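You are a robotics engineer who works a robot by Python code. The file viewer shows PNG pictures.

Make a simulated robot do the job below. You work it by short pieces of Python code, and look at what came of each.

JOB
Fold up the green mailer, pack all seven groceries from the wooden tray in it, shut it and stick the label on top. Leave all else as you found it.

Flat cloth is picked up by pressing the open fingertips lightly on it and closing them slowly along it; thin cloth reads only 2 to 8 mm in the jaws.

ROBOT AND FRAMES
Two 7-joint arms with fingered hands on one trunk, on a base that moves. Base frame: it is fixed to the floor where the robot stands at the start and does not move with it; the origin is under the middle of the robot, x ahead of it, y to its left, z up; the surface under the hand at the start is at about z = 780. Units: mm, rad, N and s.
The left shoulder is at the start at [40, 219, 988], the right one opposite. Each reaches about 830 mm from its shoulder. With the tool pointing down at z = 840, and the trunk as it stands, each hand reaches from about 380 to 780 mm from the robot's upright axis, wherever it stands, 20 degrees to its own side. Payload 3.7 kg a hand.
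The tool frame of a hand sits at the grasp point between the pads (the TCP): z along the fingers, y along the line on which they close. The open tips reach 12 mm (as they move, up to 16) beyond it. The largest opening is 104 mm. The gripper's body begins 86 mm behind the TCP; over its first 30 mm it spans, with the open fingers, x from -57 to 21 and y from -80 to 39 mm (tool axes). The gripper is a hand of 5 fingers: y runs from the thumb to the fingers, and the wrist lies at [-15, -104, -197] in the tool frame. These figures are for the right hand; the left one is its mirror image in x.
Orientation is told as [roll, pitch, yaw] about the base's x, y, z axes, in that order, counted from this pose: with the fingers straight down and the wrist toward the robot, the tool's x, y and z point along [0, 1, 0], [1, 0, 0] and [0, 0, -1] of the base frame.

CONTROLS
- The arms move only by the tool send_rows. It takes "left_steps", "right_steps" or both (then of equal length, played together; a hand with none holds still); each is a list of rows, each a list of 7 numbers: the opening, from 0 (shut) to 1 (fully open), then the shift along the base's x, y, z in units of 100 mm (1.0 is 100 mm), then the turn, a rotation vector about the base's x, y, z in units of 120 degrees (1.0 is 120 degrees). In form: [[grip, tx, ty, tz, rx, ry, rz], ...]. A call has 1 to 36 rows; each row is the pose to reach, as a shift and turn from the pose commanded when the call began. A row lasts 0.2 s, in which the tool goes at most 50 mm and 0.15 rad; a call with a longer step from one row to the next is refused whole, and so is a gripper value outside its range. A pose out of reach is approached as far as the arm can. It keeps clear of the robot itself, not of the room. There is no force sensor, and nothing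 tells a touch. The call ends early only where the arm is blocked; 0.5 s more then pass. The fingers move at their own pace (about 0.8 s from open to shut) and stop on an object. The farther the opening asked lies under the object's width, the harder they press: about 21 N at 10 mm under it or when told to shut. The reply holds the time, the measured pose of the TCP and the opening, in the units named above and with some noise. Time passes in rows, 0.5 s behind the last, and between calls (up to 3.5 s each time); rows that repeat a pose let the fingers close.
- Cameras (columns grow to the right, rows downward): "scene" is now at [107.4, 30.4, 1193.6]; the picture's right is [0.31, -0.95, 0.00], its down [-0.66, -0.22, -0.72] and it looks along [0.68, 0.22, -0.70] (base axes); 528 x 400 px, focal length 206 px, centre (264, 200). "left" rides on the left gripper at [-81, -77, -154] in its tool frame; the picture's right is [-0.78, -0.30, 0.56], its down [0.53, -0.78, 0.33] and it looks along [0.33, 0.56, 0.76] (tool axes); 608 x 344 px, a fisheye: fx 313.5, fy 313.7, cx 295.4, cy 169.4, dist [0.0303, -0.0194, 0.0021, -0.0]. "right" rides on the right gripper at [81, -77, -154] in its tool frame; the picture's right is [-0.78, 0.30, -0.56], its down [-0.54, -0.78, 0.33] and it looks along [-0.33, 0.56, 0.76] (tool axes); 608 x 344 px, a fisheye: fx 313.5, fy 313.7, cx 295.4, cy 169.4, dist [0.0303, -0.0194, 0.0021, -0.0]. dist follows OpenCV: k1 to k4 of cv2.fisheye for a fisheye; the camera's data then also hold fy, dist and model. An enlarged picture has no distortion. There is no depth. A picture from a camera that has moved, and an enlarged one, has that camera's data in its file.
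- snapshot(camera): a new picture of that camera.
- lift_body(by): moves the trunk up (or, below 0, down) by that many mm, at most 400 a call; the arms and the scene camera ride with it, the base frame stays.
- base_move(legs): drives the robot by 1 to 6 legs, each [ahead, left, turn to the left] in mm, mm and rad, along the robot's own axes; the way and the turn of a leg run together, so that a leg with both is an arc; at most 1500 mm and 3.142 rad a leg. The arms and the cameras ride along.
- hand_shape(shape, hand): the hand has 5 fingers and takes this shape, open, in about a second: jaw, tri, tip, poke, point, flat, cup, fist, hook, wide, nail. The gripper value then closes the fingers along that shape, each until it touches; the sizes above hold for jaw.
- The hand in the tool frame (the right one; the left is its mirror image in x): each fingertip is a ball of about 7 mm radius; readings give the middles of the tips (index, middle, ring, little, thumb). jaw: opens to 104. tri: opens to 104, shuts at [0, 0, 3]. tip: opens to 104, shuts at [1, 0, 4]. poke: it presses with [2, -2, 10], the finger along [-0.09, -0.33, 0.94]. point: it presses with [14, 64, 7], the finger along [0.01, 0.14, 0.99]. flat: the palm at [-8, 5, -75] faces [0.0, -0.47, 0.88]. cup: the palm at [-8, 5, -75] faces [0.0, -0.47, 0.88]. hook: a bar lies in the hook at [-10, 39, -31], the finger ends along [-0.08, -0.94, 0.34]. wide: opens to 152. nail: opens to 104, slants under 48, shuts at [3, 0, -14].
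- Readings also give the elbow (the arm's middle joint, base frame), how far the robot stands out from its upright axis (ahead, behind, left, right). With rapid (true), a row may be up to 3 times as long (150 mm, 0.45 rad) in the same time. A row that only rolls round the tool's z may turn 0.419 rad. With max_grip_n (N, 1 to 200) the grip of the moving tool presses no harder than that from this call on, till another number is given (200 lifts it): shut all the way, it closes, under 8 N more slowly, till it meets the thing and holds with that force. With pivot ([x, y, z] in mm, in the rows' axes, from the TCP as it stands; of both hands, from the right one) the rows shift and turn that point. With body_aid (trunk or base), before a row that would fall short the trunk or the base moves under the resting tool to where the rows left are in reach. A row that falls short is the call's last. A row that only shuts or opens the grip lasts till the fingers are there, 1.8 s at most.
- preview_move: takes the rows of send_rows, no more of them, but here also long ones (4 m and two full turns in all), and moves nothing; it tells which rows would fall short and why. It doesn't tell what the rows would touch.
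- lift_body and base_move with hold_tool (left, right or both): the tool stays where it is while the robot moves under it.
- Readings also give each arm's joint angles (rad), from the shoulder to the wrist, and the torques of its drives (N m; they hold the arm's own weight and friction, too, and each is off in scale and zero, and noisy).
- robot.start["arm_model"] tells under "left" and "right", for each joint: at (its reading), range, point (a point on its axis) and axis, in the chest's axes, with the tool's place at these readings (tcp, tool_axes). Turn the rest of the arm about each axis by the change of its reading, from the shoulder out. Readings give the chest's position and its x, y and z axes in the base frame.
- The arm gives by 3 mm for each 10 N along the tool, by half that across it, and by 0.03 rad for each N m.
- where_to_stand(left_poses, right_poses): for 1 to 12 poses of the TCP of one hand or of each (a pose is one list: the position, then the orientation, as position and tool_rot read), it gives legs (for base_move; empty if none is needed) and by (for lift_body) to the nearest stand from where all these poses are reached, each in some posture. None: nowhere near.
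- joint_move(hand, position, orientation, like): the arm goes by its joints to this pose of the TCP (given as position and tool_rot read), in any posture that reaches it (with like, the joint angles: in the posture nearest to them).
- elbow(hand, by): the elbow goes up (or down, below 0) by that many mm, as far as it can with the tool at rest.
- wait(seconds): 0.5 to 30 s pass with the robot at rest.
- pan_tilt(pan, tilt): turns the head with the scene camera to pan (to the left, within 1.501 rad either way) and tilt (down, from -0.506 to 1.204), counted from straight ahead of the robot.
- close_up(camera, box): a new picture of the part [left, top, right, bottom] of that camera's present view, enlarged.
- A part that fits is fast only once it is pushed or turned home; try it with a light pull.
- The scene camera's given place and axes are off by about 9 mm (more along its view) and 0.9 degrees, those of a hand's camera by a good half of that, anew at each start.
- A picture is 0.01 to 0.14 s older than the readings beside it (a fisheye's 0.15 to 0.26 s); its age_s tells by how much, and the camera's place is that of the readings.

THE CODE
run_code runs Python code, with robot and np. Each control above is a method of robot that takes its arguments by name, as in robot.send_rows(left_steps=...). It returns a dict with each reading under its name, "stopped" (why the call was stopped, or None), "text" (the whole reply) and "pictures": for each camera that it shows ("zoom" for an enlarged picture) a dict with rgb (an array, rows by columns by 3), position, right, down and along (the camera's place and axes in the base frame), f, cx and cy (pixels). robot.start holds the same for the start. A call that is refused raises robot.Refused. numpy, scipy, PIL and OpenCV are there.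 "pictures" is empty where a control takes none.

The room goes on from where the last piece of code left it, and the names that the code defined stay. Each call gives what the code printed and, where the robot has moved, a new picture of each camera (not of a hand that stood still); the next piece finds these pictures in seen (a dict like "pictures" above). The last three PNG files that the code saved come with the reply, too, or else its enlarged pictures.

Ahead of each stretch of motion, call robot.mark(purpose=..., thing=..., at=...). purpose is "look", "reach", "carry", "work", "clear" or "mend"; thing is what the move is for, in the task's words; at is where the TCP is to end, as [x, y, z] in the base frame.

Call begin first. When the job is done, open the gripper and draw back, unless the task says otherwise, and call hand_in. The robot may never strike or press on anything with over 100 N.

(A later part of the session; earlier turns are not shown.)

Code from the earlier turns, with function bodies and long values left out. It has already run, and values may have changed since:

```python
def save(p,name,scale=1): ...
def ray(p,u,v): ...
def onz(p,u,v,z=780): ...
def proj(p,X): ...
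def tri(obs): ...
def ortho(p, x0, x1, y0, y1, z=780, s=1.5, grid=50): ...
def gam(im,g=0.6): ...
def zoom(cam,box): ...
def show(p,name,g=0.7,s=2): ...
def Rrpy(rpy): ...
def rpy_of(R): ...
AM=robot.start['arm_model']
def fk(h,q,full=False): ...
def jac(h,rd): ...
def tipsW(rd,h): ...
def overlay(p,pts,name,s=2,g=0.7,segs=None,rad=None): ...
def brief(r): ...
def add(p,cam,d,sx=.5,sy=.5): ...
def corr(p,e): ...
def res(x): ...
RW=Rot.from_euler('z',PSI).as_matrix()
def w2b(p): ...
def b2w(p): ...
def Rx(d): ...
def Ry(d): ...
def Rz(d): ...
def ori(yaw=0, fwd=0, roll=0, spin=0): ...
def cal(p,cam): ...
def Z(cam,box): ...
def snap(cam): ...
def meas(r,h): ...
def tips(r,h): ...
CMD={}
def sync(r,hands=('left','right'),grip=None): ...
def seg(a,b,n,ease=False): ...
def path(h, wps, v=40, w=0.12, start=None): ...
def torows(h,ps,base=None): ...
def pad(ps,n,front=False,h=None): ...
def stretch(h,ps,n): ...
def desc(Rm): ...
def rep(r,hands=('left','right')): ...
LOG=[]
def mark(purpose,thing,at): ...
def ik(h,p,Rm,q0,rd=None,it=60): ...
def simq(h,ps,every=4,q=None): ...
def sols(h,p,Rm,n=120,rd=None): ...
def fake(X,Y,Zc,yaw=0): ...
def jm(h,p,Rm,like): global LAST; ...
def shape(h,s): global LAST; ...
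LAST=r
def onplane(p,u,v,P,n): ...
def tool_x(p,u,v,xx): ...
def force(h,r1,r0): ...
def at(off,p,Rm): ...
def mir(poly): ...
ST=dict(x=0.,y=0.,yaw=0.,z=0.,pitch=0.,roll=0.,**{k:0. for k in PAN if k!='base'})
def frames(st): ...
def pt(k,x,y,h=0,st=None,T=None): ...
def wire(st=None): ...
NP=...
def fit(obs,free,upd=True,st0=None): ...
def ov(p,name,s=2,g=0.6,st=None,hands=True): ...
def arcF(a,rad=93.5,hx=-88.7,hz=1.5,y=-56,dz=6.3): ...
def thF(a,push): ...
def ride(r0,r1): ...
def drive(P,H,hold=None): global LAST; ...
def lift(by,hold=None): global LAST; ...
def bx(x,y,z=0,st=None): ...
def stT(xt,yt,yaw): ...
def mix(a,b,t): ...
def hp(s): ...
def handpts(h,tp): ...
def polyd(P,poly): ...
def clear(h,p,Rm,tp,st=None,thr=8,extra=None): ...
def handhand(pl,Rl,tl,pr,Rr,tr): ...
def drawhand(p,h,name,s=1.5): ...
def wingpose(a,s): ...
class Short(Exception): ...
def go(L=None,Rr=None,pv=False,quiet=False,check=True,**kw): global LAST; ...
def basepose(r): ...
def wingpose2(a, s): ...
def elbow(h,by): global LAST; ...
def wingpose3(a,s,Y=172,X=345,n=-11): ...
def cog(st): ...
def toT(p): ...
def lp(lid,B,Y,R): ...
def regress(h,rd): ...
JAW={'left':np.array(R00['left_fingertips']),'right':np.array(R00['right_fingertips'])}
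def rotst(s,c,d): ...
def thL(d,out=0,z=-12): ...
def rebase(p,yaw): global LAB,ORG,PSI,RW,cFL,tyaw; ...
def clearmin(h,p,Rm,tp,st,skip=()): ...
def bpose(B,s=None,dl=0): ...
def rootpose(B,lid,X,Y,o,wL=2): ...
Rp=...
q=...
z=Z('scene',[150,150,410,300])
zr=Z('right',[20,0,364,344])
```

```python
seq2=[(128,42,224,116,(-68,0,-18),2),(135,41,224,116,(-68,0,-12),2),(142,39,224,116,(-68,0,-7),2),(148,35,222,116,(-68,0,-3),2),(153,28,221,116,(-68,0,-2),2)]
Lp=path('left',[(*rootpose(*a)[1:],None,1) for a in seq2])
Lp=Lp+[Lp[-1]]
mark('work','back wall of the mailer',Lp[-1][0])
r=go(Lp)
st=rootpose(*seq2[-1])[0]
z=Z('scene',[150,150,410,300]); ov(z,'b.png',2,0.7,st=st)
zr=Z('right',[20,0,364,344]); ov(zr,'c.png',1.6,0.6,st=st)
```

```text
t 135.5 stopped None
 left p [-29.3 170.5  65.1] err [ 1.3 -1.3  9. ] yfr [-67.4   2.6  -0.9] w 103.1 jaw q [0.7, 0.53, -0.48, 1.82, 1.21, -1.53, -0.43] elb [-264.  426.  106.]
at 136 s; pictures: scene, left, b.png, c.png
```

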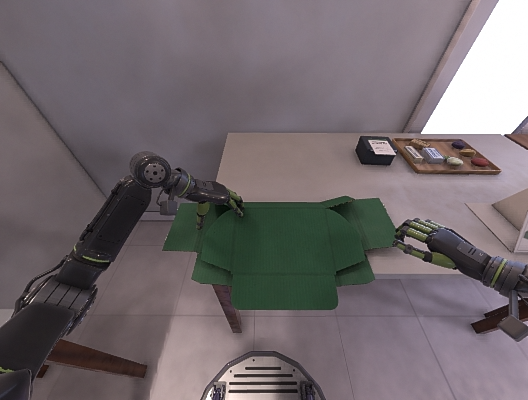

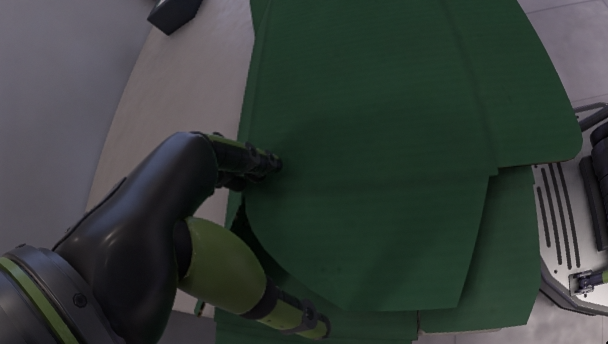

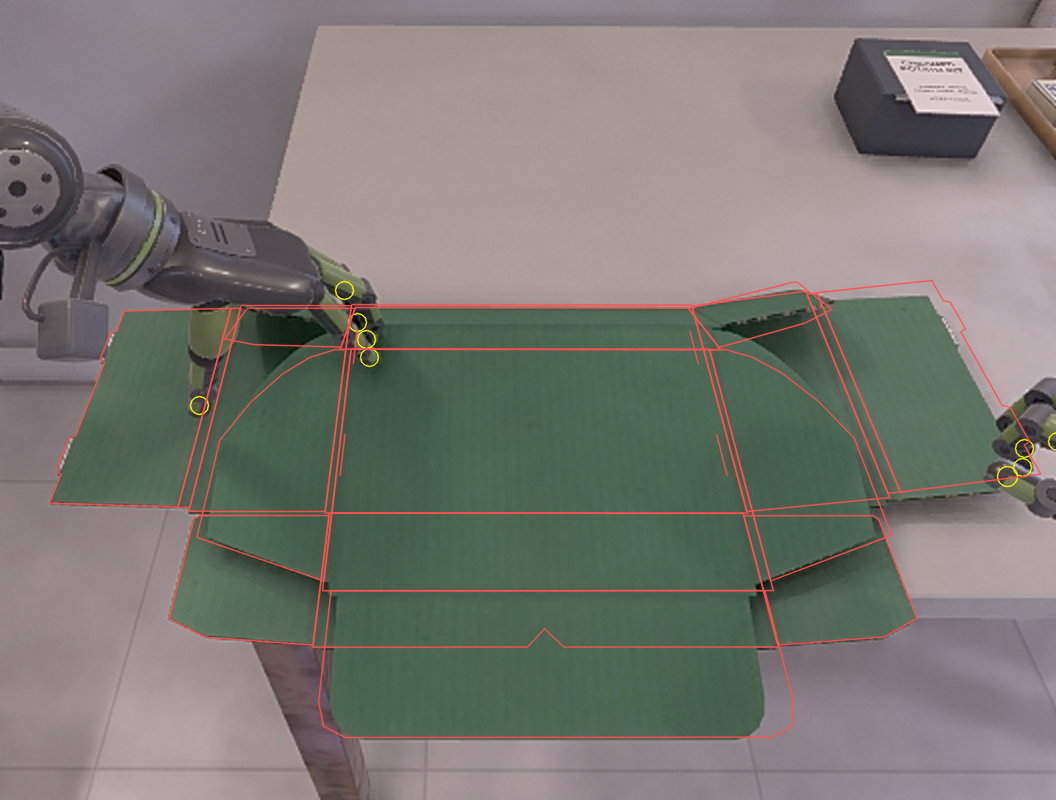

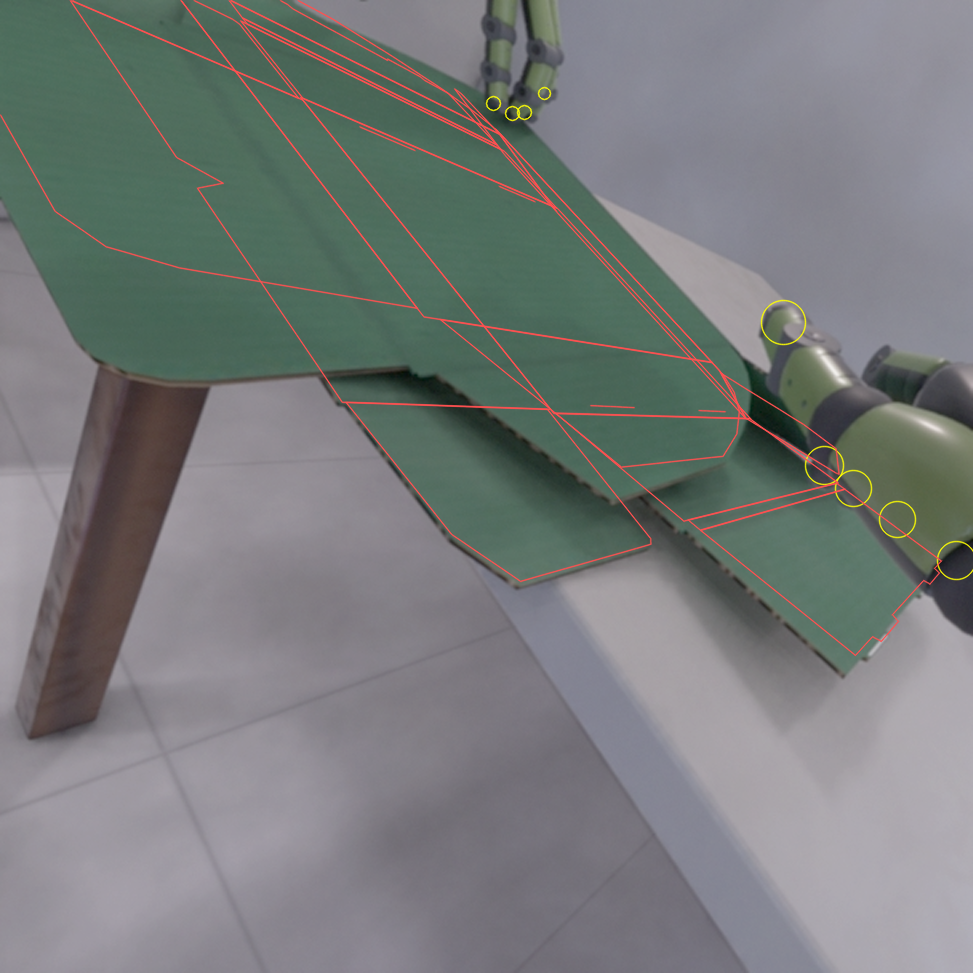

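```python
NP['eBR1']=('eBR',171.6,-232)
ST.update(B=140,lid=55,flap=0)
fit([(z,2,{'wL2':(209,540),'wR2':(878,540),'flapL':(345,738),'flapR':(750,738),'lidRf':(757,592),'lidLf':(330,592),'lidRc':(714,324),'eBR1':(831,305),'RIb':(927,296),'LIf':(51,504),'LIb':(126,311),'eFL1':(171,620),'eFR1':(917,618)}),(zr,1.6,{'wR2':(613,500),'flapR':(92,355),'RIf':(843,677),'eFR1':(519,587)})],['x','y','yaw','B','lid','wL','wR','flap','eBR','RO'])
ov(z,'b.png',2,0.7); ov(zr,'c.png',1.6,0.6)
print(tips(LAST,'left'),pt('B',192.5,100),pt('flap',457.5,0),pt('lid',378,0))
print(clear('left',*meas(LAST,'left'),LAST['left_fingertips'],thr=10))
print(force('left',LAST,LOG[-2]))
z2=Z('scene',[300,180,410,250]); show(z2,'a.png',0.55,2)
```

```text
{'x': -0.7, 'y': -0.5, 'yaw': -0.0, 'B': 145.8, 'lid': 46.3, 'wL': 5.2, 'wR': 0.9, 'flap': 0.7, 'eBR': -11.7, 'RO': 7.1} res {'wL2': 0.4, 'wR2': 0.4, 'flapL': 1.7, 'flapR': 4.0, 'lidRf': 1.7, 'lidLf': 1.1, 'lidRc': 8.1, 'eBR1': 1.9, 'RIb': 3.8, 'LIf': 1.2, 'LIb': 1.3, 'eFL1': 1.4, 'eFR1': 1.8, 'RIf': 2.4}
[[-13.  114.9  64.8]
 [  4.9 119.1  64.2]
 [ 17.9 125.8  67.5]
 [ 31.7 134.8  86.7]
 [-51.8 226.   61.2]] [19.3 99.4 53.1] [-238.5   -0.4   -3.7] [-161.    -0.5   13.9]
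['B:f2_8=5', 'lid:f0_8=8', 'lid:f1_8=4', 'lid:f2_8=5', 'wL:f2_8=6']
[ -4.6   1.2 -15.3]
at 138 s; pictures: b.png, c.png, a.png
```

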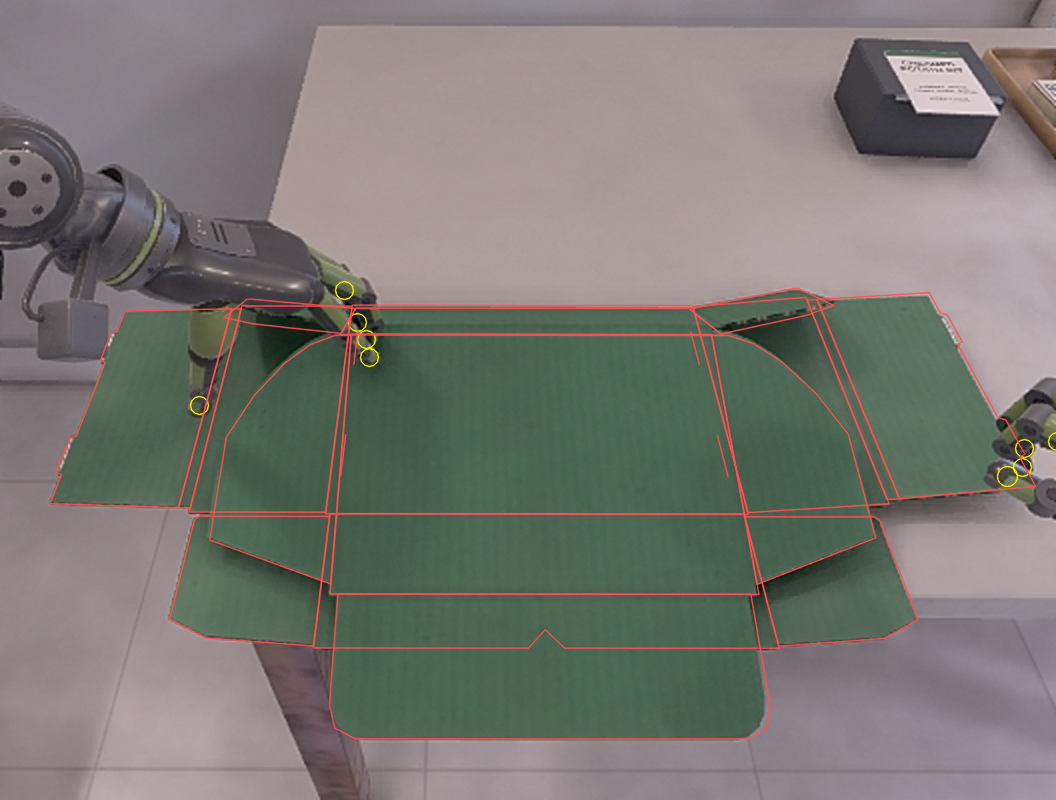

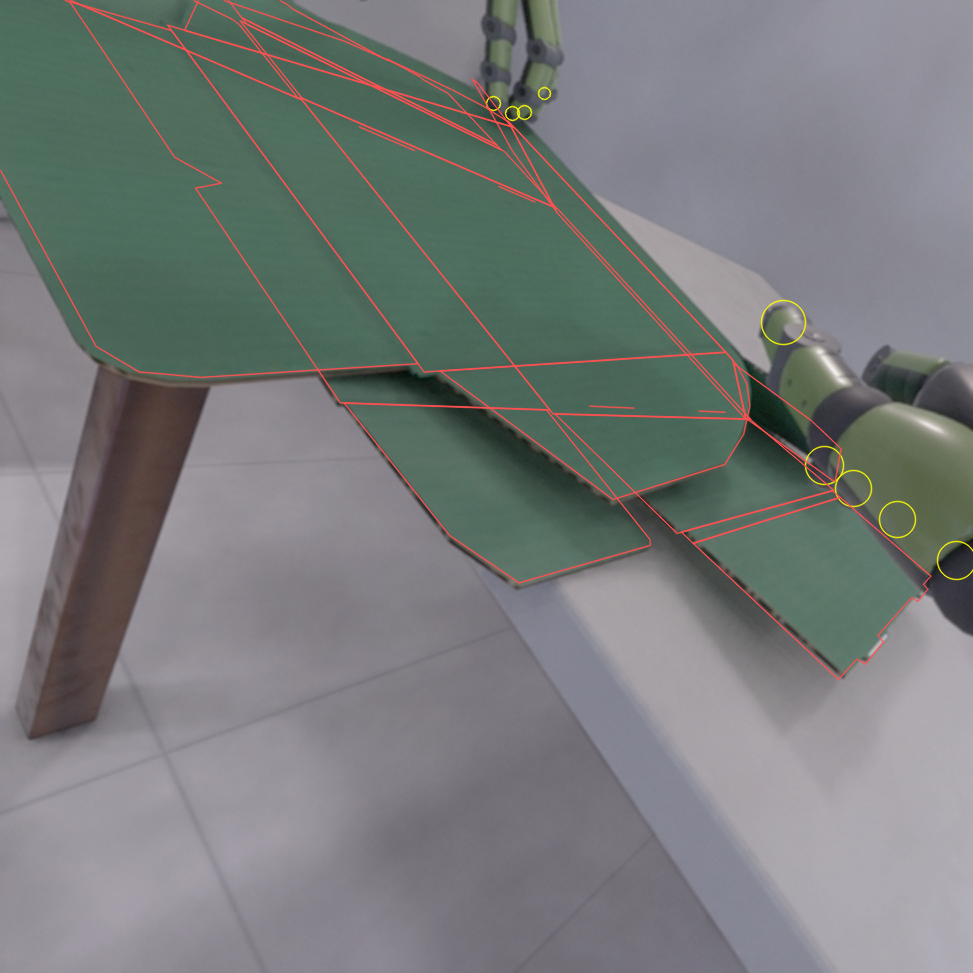

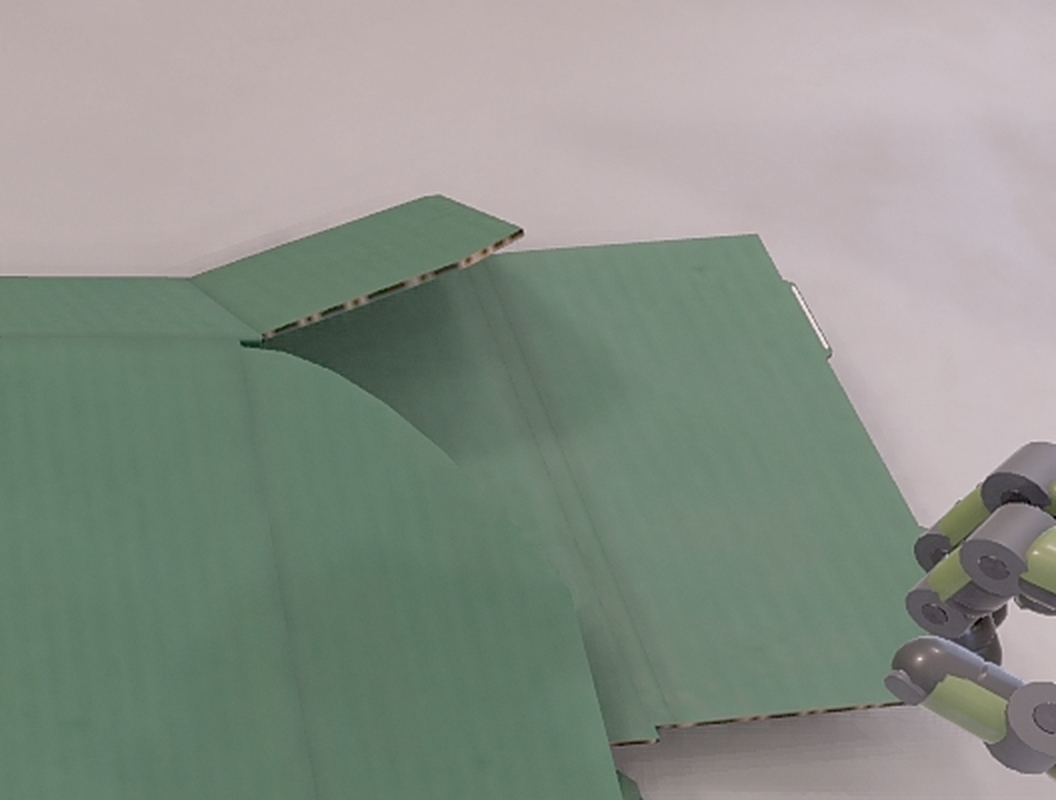

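```python
p0=meas(LAST,'left')[0];t0=tips(LAST,'left')
Lp=path('left',[(CMD['left'][0]+[-3,0,-10],None,None,2)])
mark('work','back wall of the mailer',Lp[-1][0])
r=go(Lp)
print(tips(LAST,'left')-t0, force('left',LAST,LOG[-3]))
z=Z('scene',[150,150,410,300]); ov(z,'b.png',2,0.7)
zr=Z('right',[20,0,364,344]); ov(zr,'c.png',1.6,0.6)
```

```text
None
t 138.3 stopped None
 left p [-33.8 169.   58.2] err [-0.2 -2.8 12.1] yfr [-68.    2.8  -1. ] w 102.5 jaw q [0.68, 0.54, -0.48, 1.82, 1.21, -1.52, -0.44] elb [-271.  423.  106.]
 right p [-137.6 -290.3   67.9] err [-2.9  0.2 -0.1] yfr [35.3 31.7 -0.2] w 40.0 hook q [-0.87, 0.98, 0.7, 2.14, -1.16, 0.58, 2.19] elb [-576. -438.  194.]
Traceback (most recent call last):
  File "code100", line 4, in <module>
    r=go(Lp)
  File "code48", line 21, in go
    print(r['text'].split('time:')[0],r['stopped']);rep(r);sync(r,tuple(P));raise Short('ended off the path')
                                                                            ^^^^^^^^^^^^^^^^^^^^^^^^^^^^^^^^^
Short: ended off the path
at 138 s; pictures: scene, left
```

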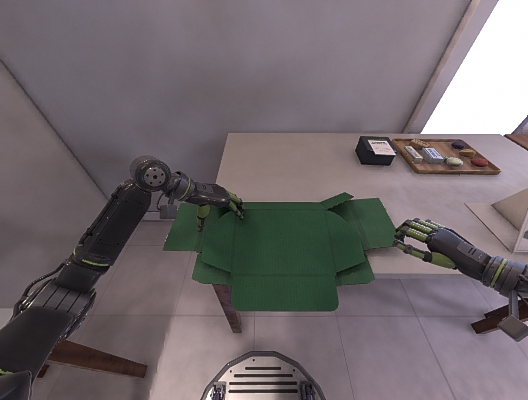

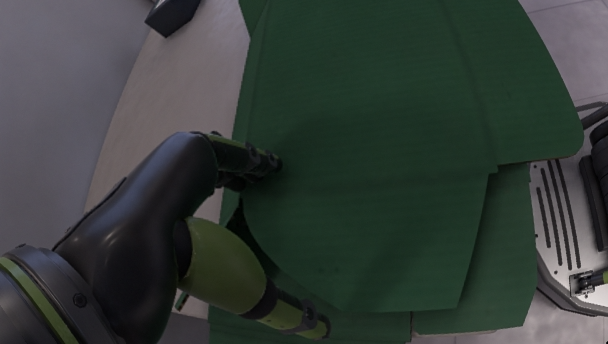

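```python
CMD['left']=list(Lp[-1])
def go(L=None,Rr=None,pv=False,quiet=False,check=True,tol=25,**kw):
    global LAST
    n=max(len(L or []),len(Rr or []));P={}
    if L: P['left']=pad(L,n)
    if Rr: P['right']=pad(Rr,n)
    k=int(np.ceil(n/36));m=int(np.ceil(n/k))
    if pv:
        out=robot.preview_move(**{h+'_steps':torows(h,P[h][:36]) for h in P});print(n,'rows',out['text'].split('left fingertips')[0].split('right fingertips')[0]);return out
    for i in range(0,n,m):
        rows={h+'_steps':torows(h,P[h][i:i+m]) for h in P}
        if check:
            t=robot.preview_move(**rows)['text']
            if 'fall short' in t and 'no row' not in t.lower(): raise Short(t)
        r=robot.send_rows(**rows,**kw);LAST=r;LOG.append(r)
        for h in P: CMD[h]=list(P[h][i:i+m][-1])
        head=r['text'].split('time:')[0].strip()
        if head: print('HEAD:',head)
        bad=[h for h in P if np.linalg.norm(meas(r,h)[0]-CMD[h][0])>tol]
        if r['stopped'] or 'short' in head:
            rep(r);sync(r,tuple(P));raise Short('stopped (re-synced)')
        if bad:
            rep(r);raise Short('ended off the path (CMD kept)')
    if not quiet: rep(r,tuple(P))
    return r
print(LOG[-3]['text'][:600])
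print(tips(LAST,'left')-t0, force('left',LAST,LOG[-3]))
z=Z('scene',[150,150,410,300]); ov(z,'b.png',2,0.7)
zr=Z('right',[20,0,364,344]); ov(zr,'c.png',1.6,0.6)
z2=Z('scene',[300,180,410,250]); show(z2,'a.png',0.55,2)
```

```text
time: 133.8
left_position: [525.5, 498.0, 882.5]
left_tool_rot: [-0.382, -0.002, -1.37]
left_grip_width: 103.1
left_shape: jaw
left_fingertips: [[-6.3, 57.5, 3.0], [10.8, 59.3, 4.4], [27.6, 58.8, -0.9], [42.3, 57.4, -19.6], [0.6, -60.0, 1.1]]
left_joint angles: [0.963, 0.393, -0.475, 1.314, 1.424, -1.754, -0.443]
left_joint torques: [12.87, 2.28, 3.39, 3.54, 0.36, 0.43, 0.1]
left_elbow: [355.9, 745.1, 935.6]
right_position: [301.2, 70.8, 848.0]
right_tool_rot: [-0.001, -0.554, 0.431]
right_grip_width: 40.0
right_shape: hook
right_fingertips: [[7.3, 32.7, -16.1], [-10.2, 36.7, -9.3], [-27.8, 31
[[-5.1 -1.6 -6.7]
 [-6.1 -2.1 -5.6]
 [-5.  -2.  -6.8]
 [-4.9 -2.1 -6.8]
 [-3.9 -1.2 -7.1]] [ -1.7   3.1 -20. ]
at 139 s; pictures: b.png, c.png, a.png
```

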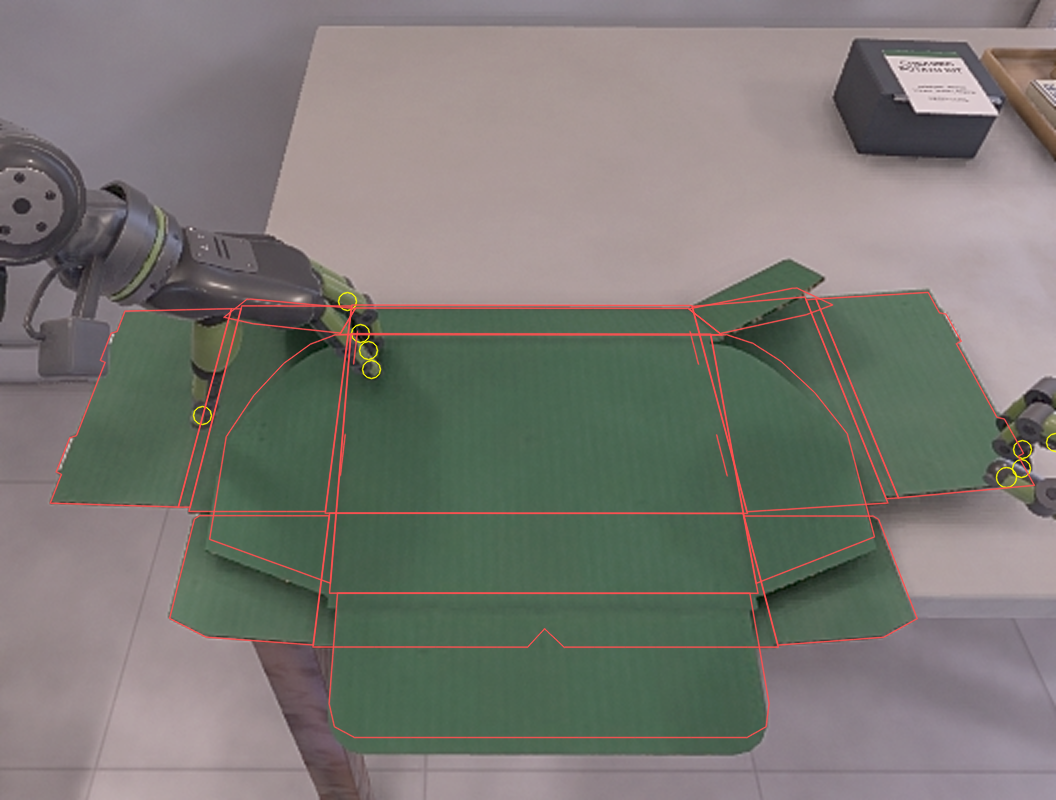

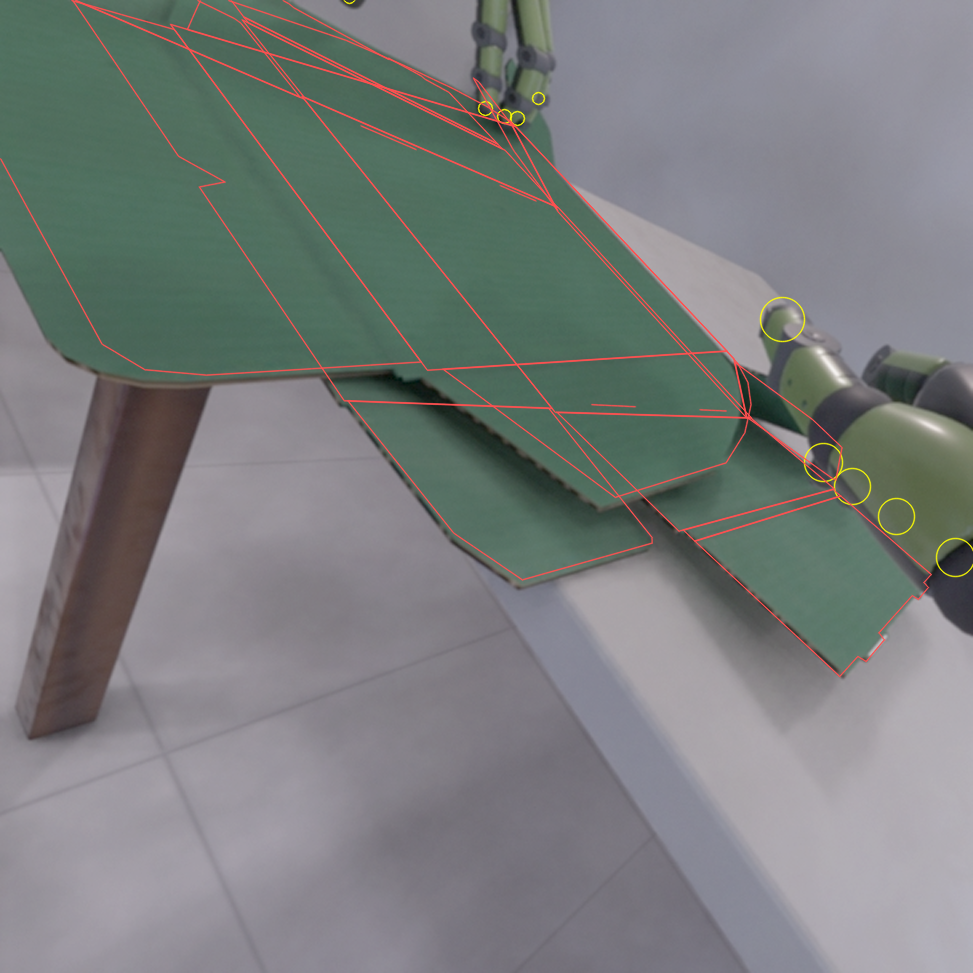

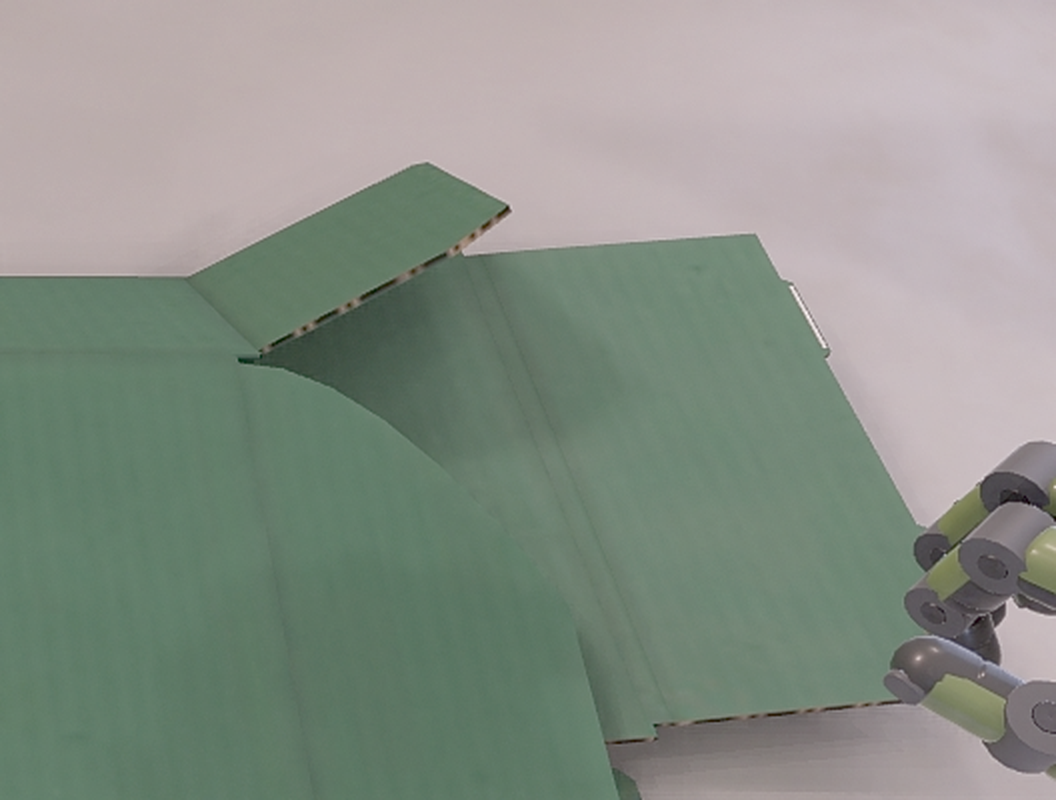

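```python
def level(h,yaw,roll,tp=None):
    tp=np.array(JAW[h] if tp is None else tp)
    from scipy.optimize import brentq
    f=lambda fw:(lambda z:z[:4].min()-z[4])((tp@ori(yaw,fw,roll).T)[:,2])
    fw=brentq(f,-20,20);R=ori(yaw,fw,roll);return R,-(tp@R.T)[:,2].min()
ST.update(B=150,lid=41,eBR=-22,eBL=-20)
RH,dz=level('right',18,12);print(desc(RH),dz)
pH=np.array([0,-292,10.5+dz]);print(pH+np.array(JAW['right'])@RH.T)
for B,l in [(150,41),(135,45),(120,46),(105,45),(90,35),(70,26),(50,26)]:
    print(B,clearmin('right',pH,RH,JAW['right'],dict(ST,B=B,lid=l,RO=0),skip=('f','th')))
shape('right','jaw')
CMD['right']=list(Rp[-1]);CMD['right'][2]=1.0
Rq=path('right',[((-70,-292,75),ori(26,14,6),1,2),(pH+[0,0,45],RH,1,2)])
simq('right',Rq,1)
go(None,Rq,pv=True);
```

```text
[18.  2. 12.] 4.0450578130386905
[[  54.1 -268.4   14.6]
 [  59.3 -283.2   10.5]
 [  64.9 -300.3   10.7]
 [  68.2 -318.7   26.5]
 [ -56.2 -309.5   10.5]]
150 (np.float64(67.61003647832095), 'eBR:palm')
135 (np.float64(70.95770884293593), 'eBR:palm')
120 (np.float64(63.638179944076725), 'wR:cam')
105 (np.float64(48.58794043468646), 'wR:cam')
90 (np.float64(75.22770345191003), 'RI:palm')
70 (np.float64(75.22770345191003), 'RI:palm')
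50 (np.float64(75.22770345191003), 'RI:palm')
right jaw 96.0 [[5.8, 56.7, 3.2], [-11.1, 57.6, 3.9], [-26.6, 58.1, 0.3], [-42.9, 53.6, -17.0], [7.3, -53.2, 2.7]]
0 [-113.3 -290.7   61.7] [-0.96, 1.21, 0.71, 2.13, -1.31, 0.46, 2.52] 0.001 [-535. -471.  238.]
1 [ -91.7 -291.3   68.3] [-1.02, 1.37, 0.77, 2.09, -1.45, 0.45, 2.82] 0.0 [-497. -484.  270.]
2 [ -70. -292.   75.] [-1.05, 1.51, 0.83, 2.04, -1.52, 0.51, 2.97] 0.078 [-460. -488.  294.]
3 [ -35.  -292.    67.3] [-0.65, 1.88, 0.24, 1.89, -1.17, 0.31, 2.97] 0.044 [-386. -472.  375.]
4 [   0.  -292.    59.5] [-0.89, 2.03, 0.44, 1.71, -0.96, 0.38, 2.97] 0.001 [-335. -451.  387.]
5 rows every row is in reach
at 140 s; pictures: scene, right
```

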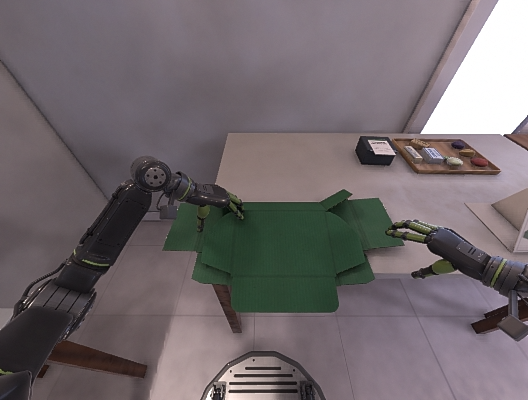

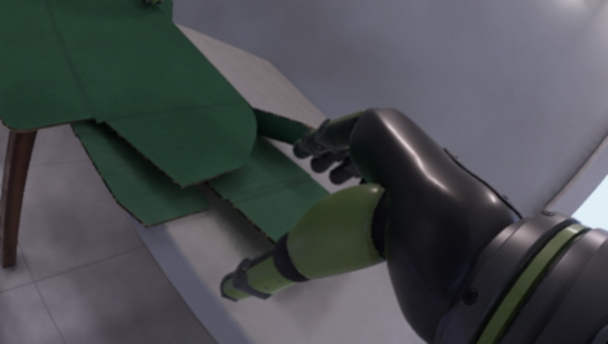

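```python
ph=pH+[0,0,70]
S=sols('right',ph,RH)
```

```text
at 140 s; pictures: none, as the robot has not moved
```

```python
S.sort(key=lambda s:-s[0])
q0=np.array(LAST['right_joint angles'])
def jpath(h,qa,qb,n=9,rd=None):
    rd=rd or LAST;C=np.array(rd['chest axes']).T;out=[]
    for t in np.linspace(0,1,n):
        P,Q,pts,axs=fk(h,qa+(qb-qa)*t,True);out.append((b2w(C@P+rd['chest position']),RW.T@C@Q,b2w(C@pts[3]+rd['chest position'])))
    return out
for m,q,el in S[:24]:
    J=jpath('right',q0,q);P=np.array([j[0] for j in J])
    print(round(m,2),np.round(q,2).tolist(),el.round(),'dq',np.abs(q-q0).max().round(2),'min',P.min(0).round(),'max',P.max(0).round())
```

```text
0.79 [1.33, 1.32, -1.4, 1.72, 1.65, -0.82, 0.09] [-366. -473.  288.] dq 2.81 min [-138. -292.   67.] max [  71. -234.  164.]
0.79 [0.59, 1.11, -0.4, 1.72, 1.38, -1.17, 0.07] [-363. -450.  195.] dq 2.54 min [-138. -375.   67.] max [  59. -292.  173.]
0.79 [0.57, 1.09, -0.36, 1.72, 1.37, -1.19, 0.07] [-362. -447.  189.] dq 2.53 min [-138. -383.   67.] max [  57. -292.  174.]
0.79 [0.64, 1.15, -0.49, 1.72, 1.42, -1.12, 0.08] [-365. -456.  209.] dq 2.58 min [-138. -360.   67.] max [  61. -288.  171.]
0.79 [0.57, 1.09, -0.37, 1.72, 1.37, -1.19, 0.07] [-362. -448.  191.] dq 2.53 min [-138. -381.   67.] max [  58. -292.  173.]
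0.79 [0.75, 1.22, -0.67, 1.72, 1.48, -1.03, 0.09] [-367. -463.  231.] dq 2.64 min [-138. -333.   67.] max [  65. -280.  168.]
0.79 [1.14, 1.31, -1.17, 1.72, 1.6, -0.88, 0.1] [-367. -472.  274.] dq 2.76 min [-138. -292.   67.] max [  70. -253.  164.]
0.52 [0.48, 0.8, -0.01, 1.72, 1.14, -1.49, -0.03] [-341. -397.  122.] dq 2.3 min [-138. -458.   67.] max [  39. -292.  184.]
0.5 [0.48, 0.78, 0.01, 1.72, 1.13, -1.51, -0.04] [-340. -394.  119.] dq 2.29 min [-138. -462.   67.] max [  38. -292.  185.]
0.47 [0.48, 0.76, 0.03, 1.72, 1.1, -1.53, -0.06] [-337. -388.  114.] dq 2.26 min [-138. -469.   67.] max [  36. -292.  186.]
0.39 [1.96, 1.28, -2.17, 1.72, 1.83, -0.64, 0.05] [-359. -470.  338.] dq 2.99 min [-138. -292.   67.] max [  61. -148.  162.]
0.38 [-0.77, 2.07, 0.34, 1.72, 2.28, -0.39, -0.22] [-339. -446.  409.] dq 3.44 min [-138. -321.   67.] max [  21. -275.  144.]
0.37 [-0.71, 2.2, 0.16, 1.72, -0.42, 0.3, 2.58] [-324. -425.  440.] dq 1.22 min [-138. -292.   62.] max [  -0. -260.   85.]
0.33 [-0.82, 2.01, 0.45, 1.72, 2.14, -0.45, -0.12] [-345. -454.  392.] dq 3.3 min [-138. -331.   67.] max [  24. -281.  147.]
0.26 [0.52, 0.52, 0.23, 1.72, 0.89, -1.75, -0.19] [-308. -331.   82.] dq 2.38 min [-138. -525.   60.] max [  16. -292.  196.]
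0.25 [0.52, 0.51, 0.24, 1.72, 0.88, -1.76, -0.2] [-307. -329.   81.] dq 2.39 min [-138. -527.   60.] max [  16. -292.  196.]
0.22 [1.93, -0.18, 2.13, 1.72, 1.92, 1.39, 1.31] [-163. -131.  410.] dq 3.08 min [-562. -508.  -19.] max [  -0. -292.  488.]
0.22 [-0.93, 1.94, 0.62, 1.72, 1.99, -0.53, -0.03] [-352. -462.  371.] dq 3.15 min [-138. -349.   67.] max [  27. -288.  152.]
0.22 [-0.69, 2.35, 0.0, 1.72, 0.24, 0.29, 2.02] [-305. -396.  468.] dq 1.4 min [-138. -292.   62.] max [   0. -235.   85.]
0.21 [0.54, 0.46, 0.28, 1.72, 0.83, -1.8, -0.24] [-301. -316.   78.] dq 2.42 min [-138. -538.   58.] max [  14. -292.  198.]
0.18 [-0.69, 2.38, -0.03, 1.72, 0.38, 0.3, 1.91] [-301. -390.  474.] dq 1.54 min [-138. -292.   62.] max [   0. -231.   85.]
0.18 [1.84, -0.22, 2.03, 1.72, -1.15, -1.48, -1.8] [-158. -118.  386.] dq 3.98 min [-449. -730.  -21.] max [  -0. -292.  419.]
0.15 [0.56, 0.39, 0.34, 1.72, -2.39, 1.86, 2.85] [-290. -296.   74.] dq 1.43 min [-138. -333.   35.] max [   0. -292.   85.]
0.15 [-0.69, 2.42, -0.06, 1.72, 0.52, 0.32, 1.79] [-296. -382.  479.] dq 1.68 min [-138. -292.   62.] max [  -0. -225.   85.]
at 140 s; pictures: none, as the robot has not moved
```

```python
qn=np.array([0.59,1.11,-0.4,1.72,1.38,-1.17,0.07])
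ok=True
for P_,R_,el in jpath('right',q0,qn,11):
    c=clear('right',P_,R_,JAW['right'],thr=20,extra=el);print(P_.round(),desc(R_),el.round(),c); ok&=not c
if ok:
    mark('reach','mailer blank',pH)
    r=jm('right',ph,RH,qn)
    print(tips(r,'right'))
```

```text
[-138. -292.   67.] [35.2 31.8 -0.2] [-579. -440.  189.] []
[ -90. -290.  112.] [30.7 45.4 -0.4] [-558. -441.  174.] []
[ -47. -305.  148.] [23.5 55.1  1.3] [-535. -442.  163.] []
[ -11. -330.  169.] [15.2 59.6  4.7] [-512. -443.  155.] []
[  20. -354.  172.] [ 7.1 58.7  8.3] [-488. -444.  151.] []
[  43. -372.  159.] [ 0.1 53.  10.7] [-464. -445.  150.] []
[  57. -377.  136.] [-4.4 43.8 11.3] [-440. -446.  153.] []
[  60. -368.  111.] [-5.2 32.8 10.4] [-418. -447.  160.] []
[  51. -348.   90.] [-1.6 21.3  9.2] [-398. -448.  169.] []
[  30. -321.   80.] [ 6.4 10.5  9.3] [-379. -449.  182.] []
[  -0. -294.   84.] [17.9  1.8 11.6] [-363. -451.  196.] []
t 144.5 stopped None
 right p [  -1.1 -295.4   86.6] err [-1.1 -3.4  2.1] yfr [18.8  1.6 11.9] w 98.2 jaw q [0.58, 1.12, -0.38, 1.72, 1.4, -1.19, 0.05] elb [-364. -449.  199.]
[[  51.  -270.9   86.3]
 [  57.  -286.2   82. ]
 [  63.4 -301.4   83.5]
 [  67.5 -320.9   97.9]
 [ -59.3 -316.7   83.6]]
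at 145 s; pictures: scene, right, left
```

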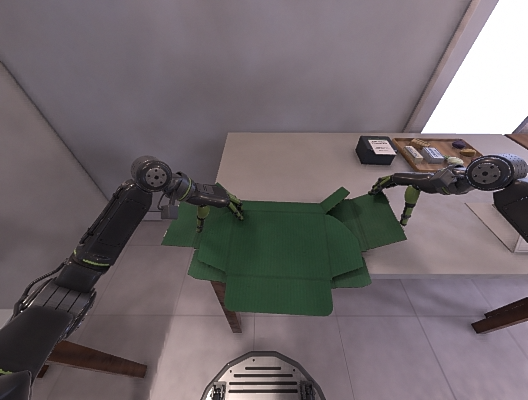

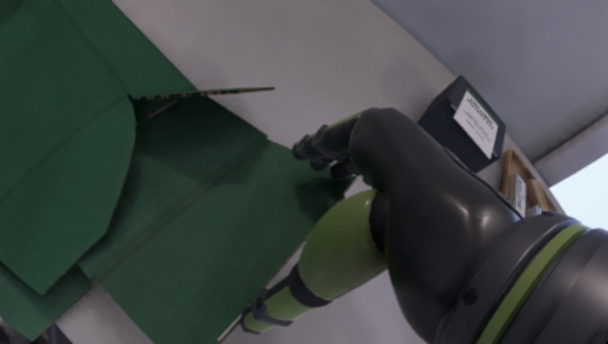

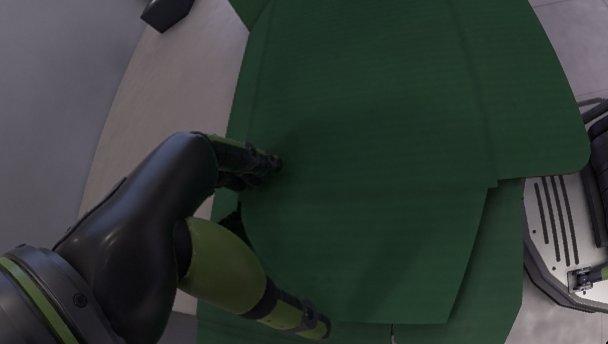

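```python
rep(LAST)
z=Z('scene',[150,150,430,330]); ov(z,'b.png',2,0.7); show(z,'a.png',0.55,2)
zr=Z('right',[20,0,364,344]); ov(zr,'c.png',1.6,0.6)
```

```text
t 144.5 stopped None
 left p [-33.8 170.8  53.4] err [-0.2 -1.   7.3] yfr [-67.7   1.8  -1.1] w 102.8 jaw q [0.68, 0.54, -0.49, 1.82, 1.2, -1.52, -0.44] elb [-271.  423.  106.]
 right p [  -1.1 -295.4   86.6] err [-1.1 -3.4  2.1] yfr [18.8  1.6 11.9] w 98.2 jaw q [0.58, 1.12, -0.38, 1.72, 1.4, -1.19, 0.05] elb [-364. -449.  199.]
at 148 s; pictures: b.png, a.png, c.png
```

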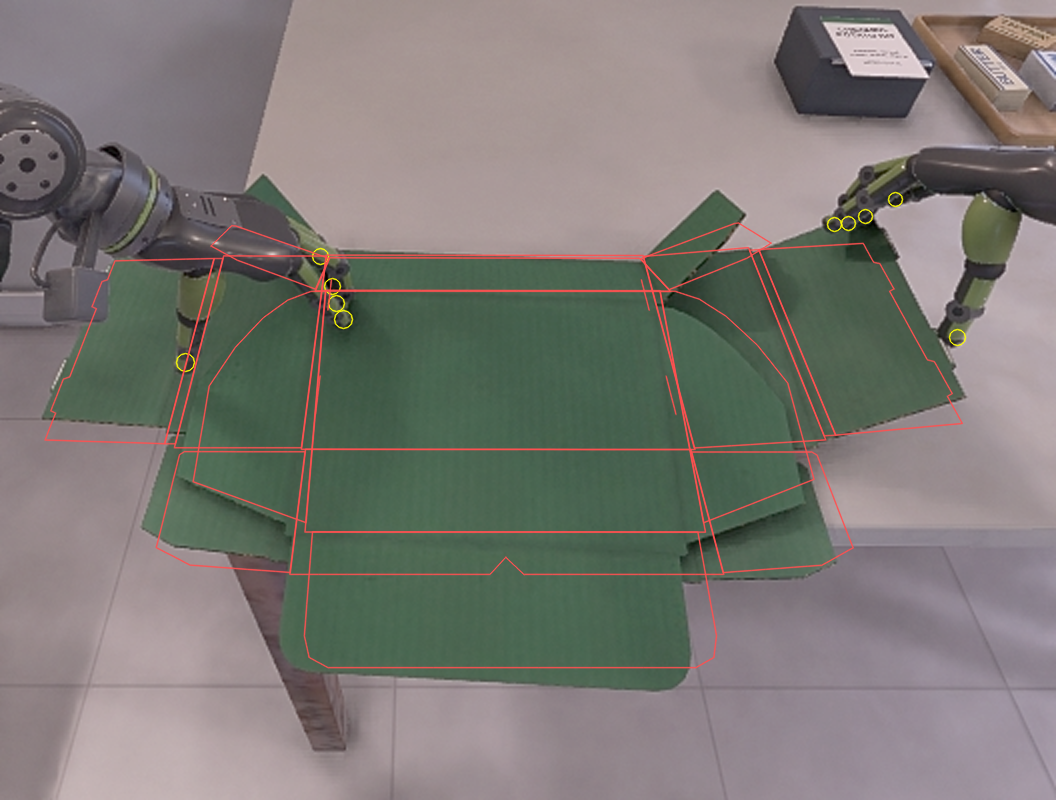

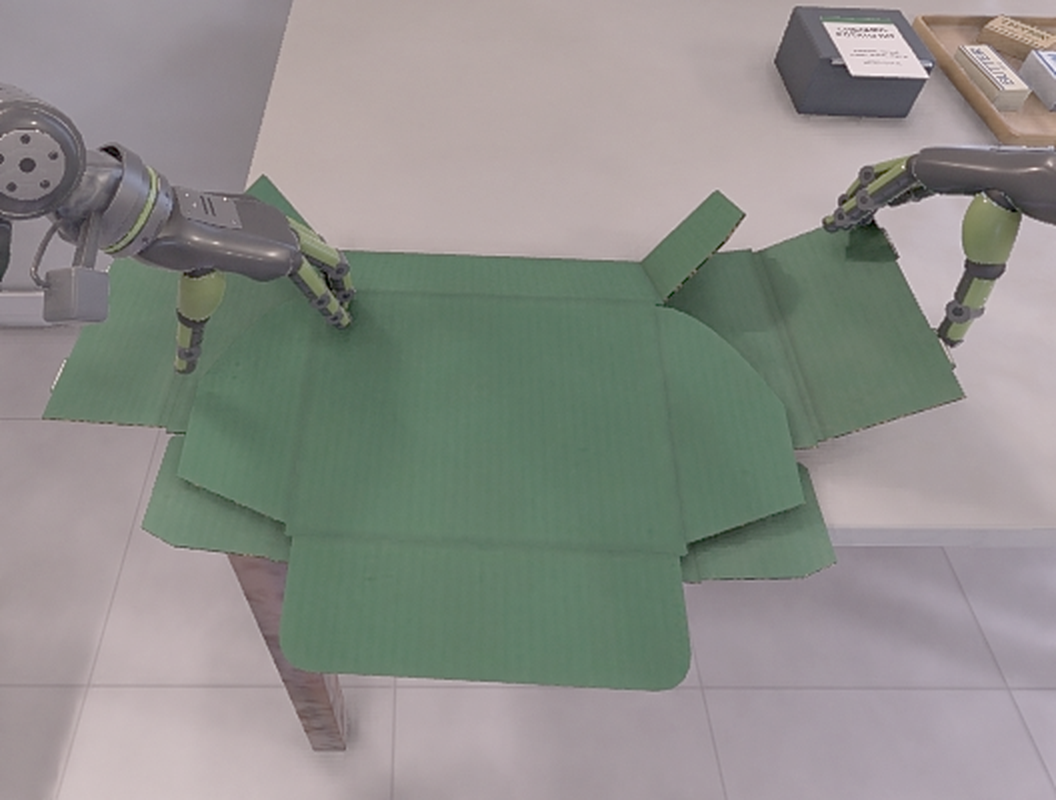

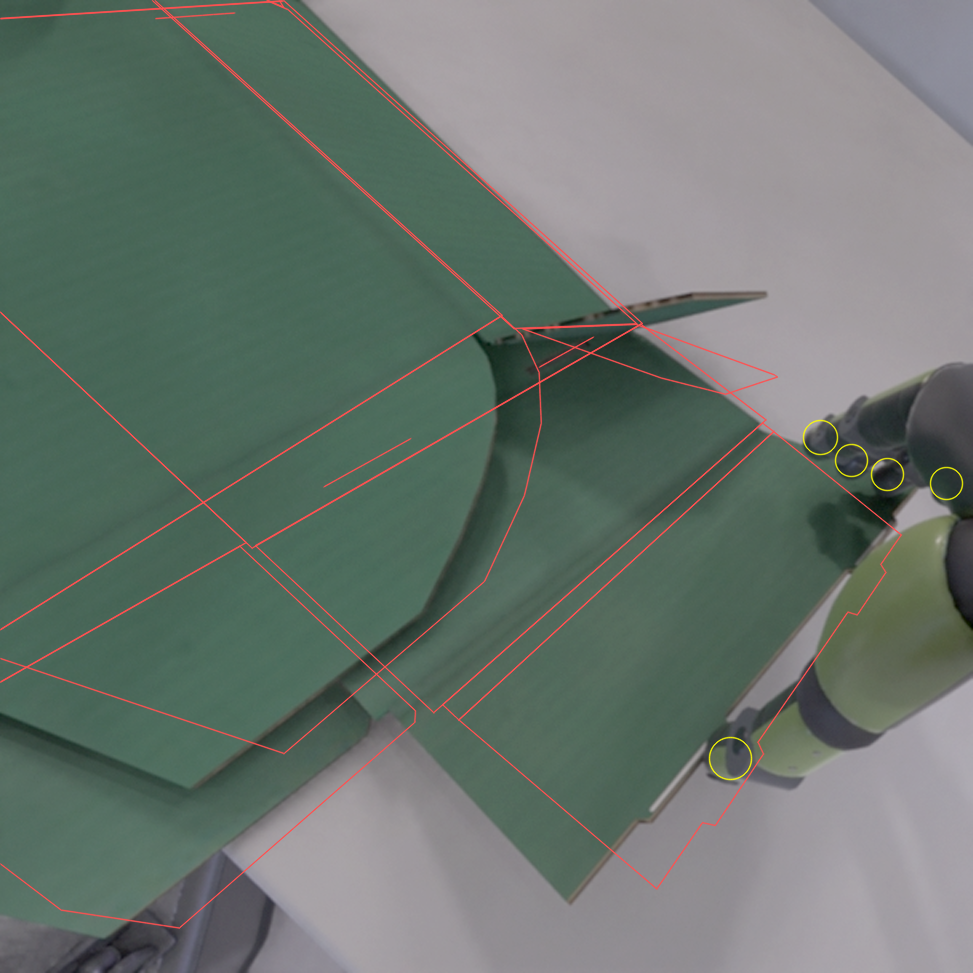

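```python
ST.update(RB=15,RI=15,RO=8,eBR=-40,eBL=-40,B=155,lid=35)
fit([(z,2,{'wL2':(179,476),'wR2':(804,503),'flapL':(300,668),'flapR':(672,689),'lidLf':(286,534),'lidRf':(686,554),'lidRc':(655,305),'eBR1':(745,214),'eBR0':(721,190),'eBL0':(264,175),'RIf':(965,397),'ROb':(752,251),'ROf':(812,447),'LIf':(42,418),'eFL1':(142,528),'eFR1':(835,563),'BRc':(641,262)}),(zr,1.6,{'wR2':(190,789),'RIf':(570,904),'eBR1':(766,294),'ROb':(762,428)})],['x','y','yaw','B','lid','wL','wR','flap','eBR','eBL','RO','RB','RI'])
ov(z,'b.png',2,0.7); ov(zr,'c.png',1.6,0.6)
print(clear('right',*meas(LAST,'right'),LAST['right_fingertips'],thr=15))
print(clear('left',*meas(LAST,'left'),LAST['left_fingertips'],thr=15))
print(pt('RI',-50,-338),pt('RI',50,-338),pt('RO',0,-237),tips(LAST,'right'))
print(LAST['text'][:300])
```

```text
{'x': 0.4, 'y': 3.5, 'yaw': -2.9, 'B': 156.3, 'lid': 35.5, 'wL': -0.7, 'wR': -7.9, 'flap': 3.5, 'eBR': -52.8, 'eBL': -51.5, 'RO': 11.1, 'RB': 24.9, 'RI': -0.5} res {'wL2': 0.9, 'wR2': 6.5, 'flapL': 1.1, 'flapR': 0.5, 'lidLf': 2.1, 'lidRf': 1.0, 'lidRc': 2.1, 'eBR1': 32.3, 'eBR0': 3.9, 'eBL0': 0.4, 'RIf': 3.0, 'ROb': 4.0, 'ROf': 6.0, 'LIf': 0.4, 'eFL1': 0.4, 'eFR1': 3.1, 'BRc': 2.0}
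['RI:f1_8=12', 'RI:f2_8=5', 'RI:th10=-0']
['B:f2_8=8', 'lid:f0_8=11', 'lid:f1_8=6', 'lid:f2_8=8', 'wL:f1_8=13', 'wL:f2_8=11']
[ -65.6 -310.1   79.3] [  34.2 -315.1   79.3] [ -11.6 -231.1   20.8] [[  51.  -270.9   86.3]
 [  57.  -286.2   82. ]
 [  63.4 -301.4   83.5]
 [  67.5 -320.9   97.9]
 [ -59.3 -316.7   83.6]]
time: 144.5
left_position: [485.0, 505.7, 833.4]
left_tool_rot: [-0.019, -0.032, -1.366]
left_grip_width: 102.8
left_shape: jaw
left_fingertips: [[-6.3, 57.5, 3.0], [11.8, 57.9, 4.2], [26.4, 59.5, -0.1], [42.3, 57.4, -19.6], [0.6, -60.0, 1.1]]
left_joint angles: [0.681, 0.538, -0.489, 1.822, 1.201,
at 148 s; pictures: b.png, c.png
```

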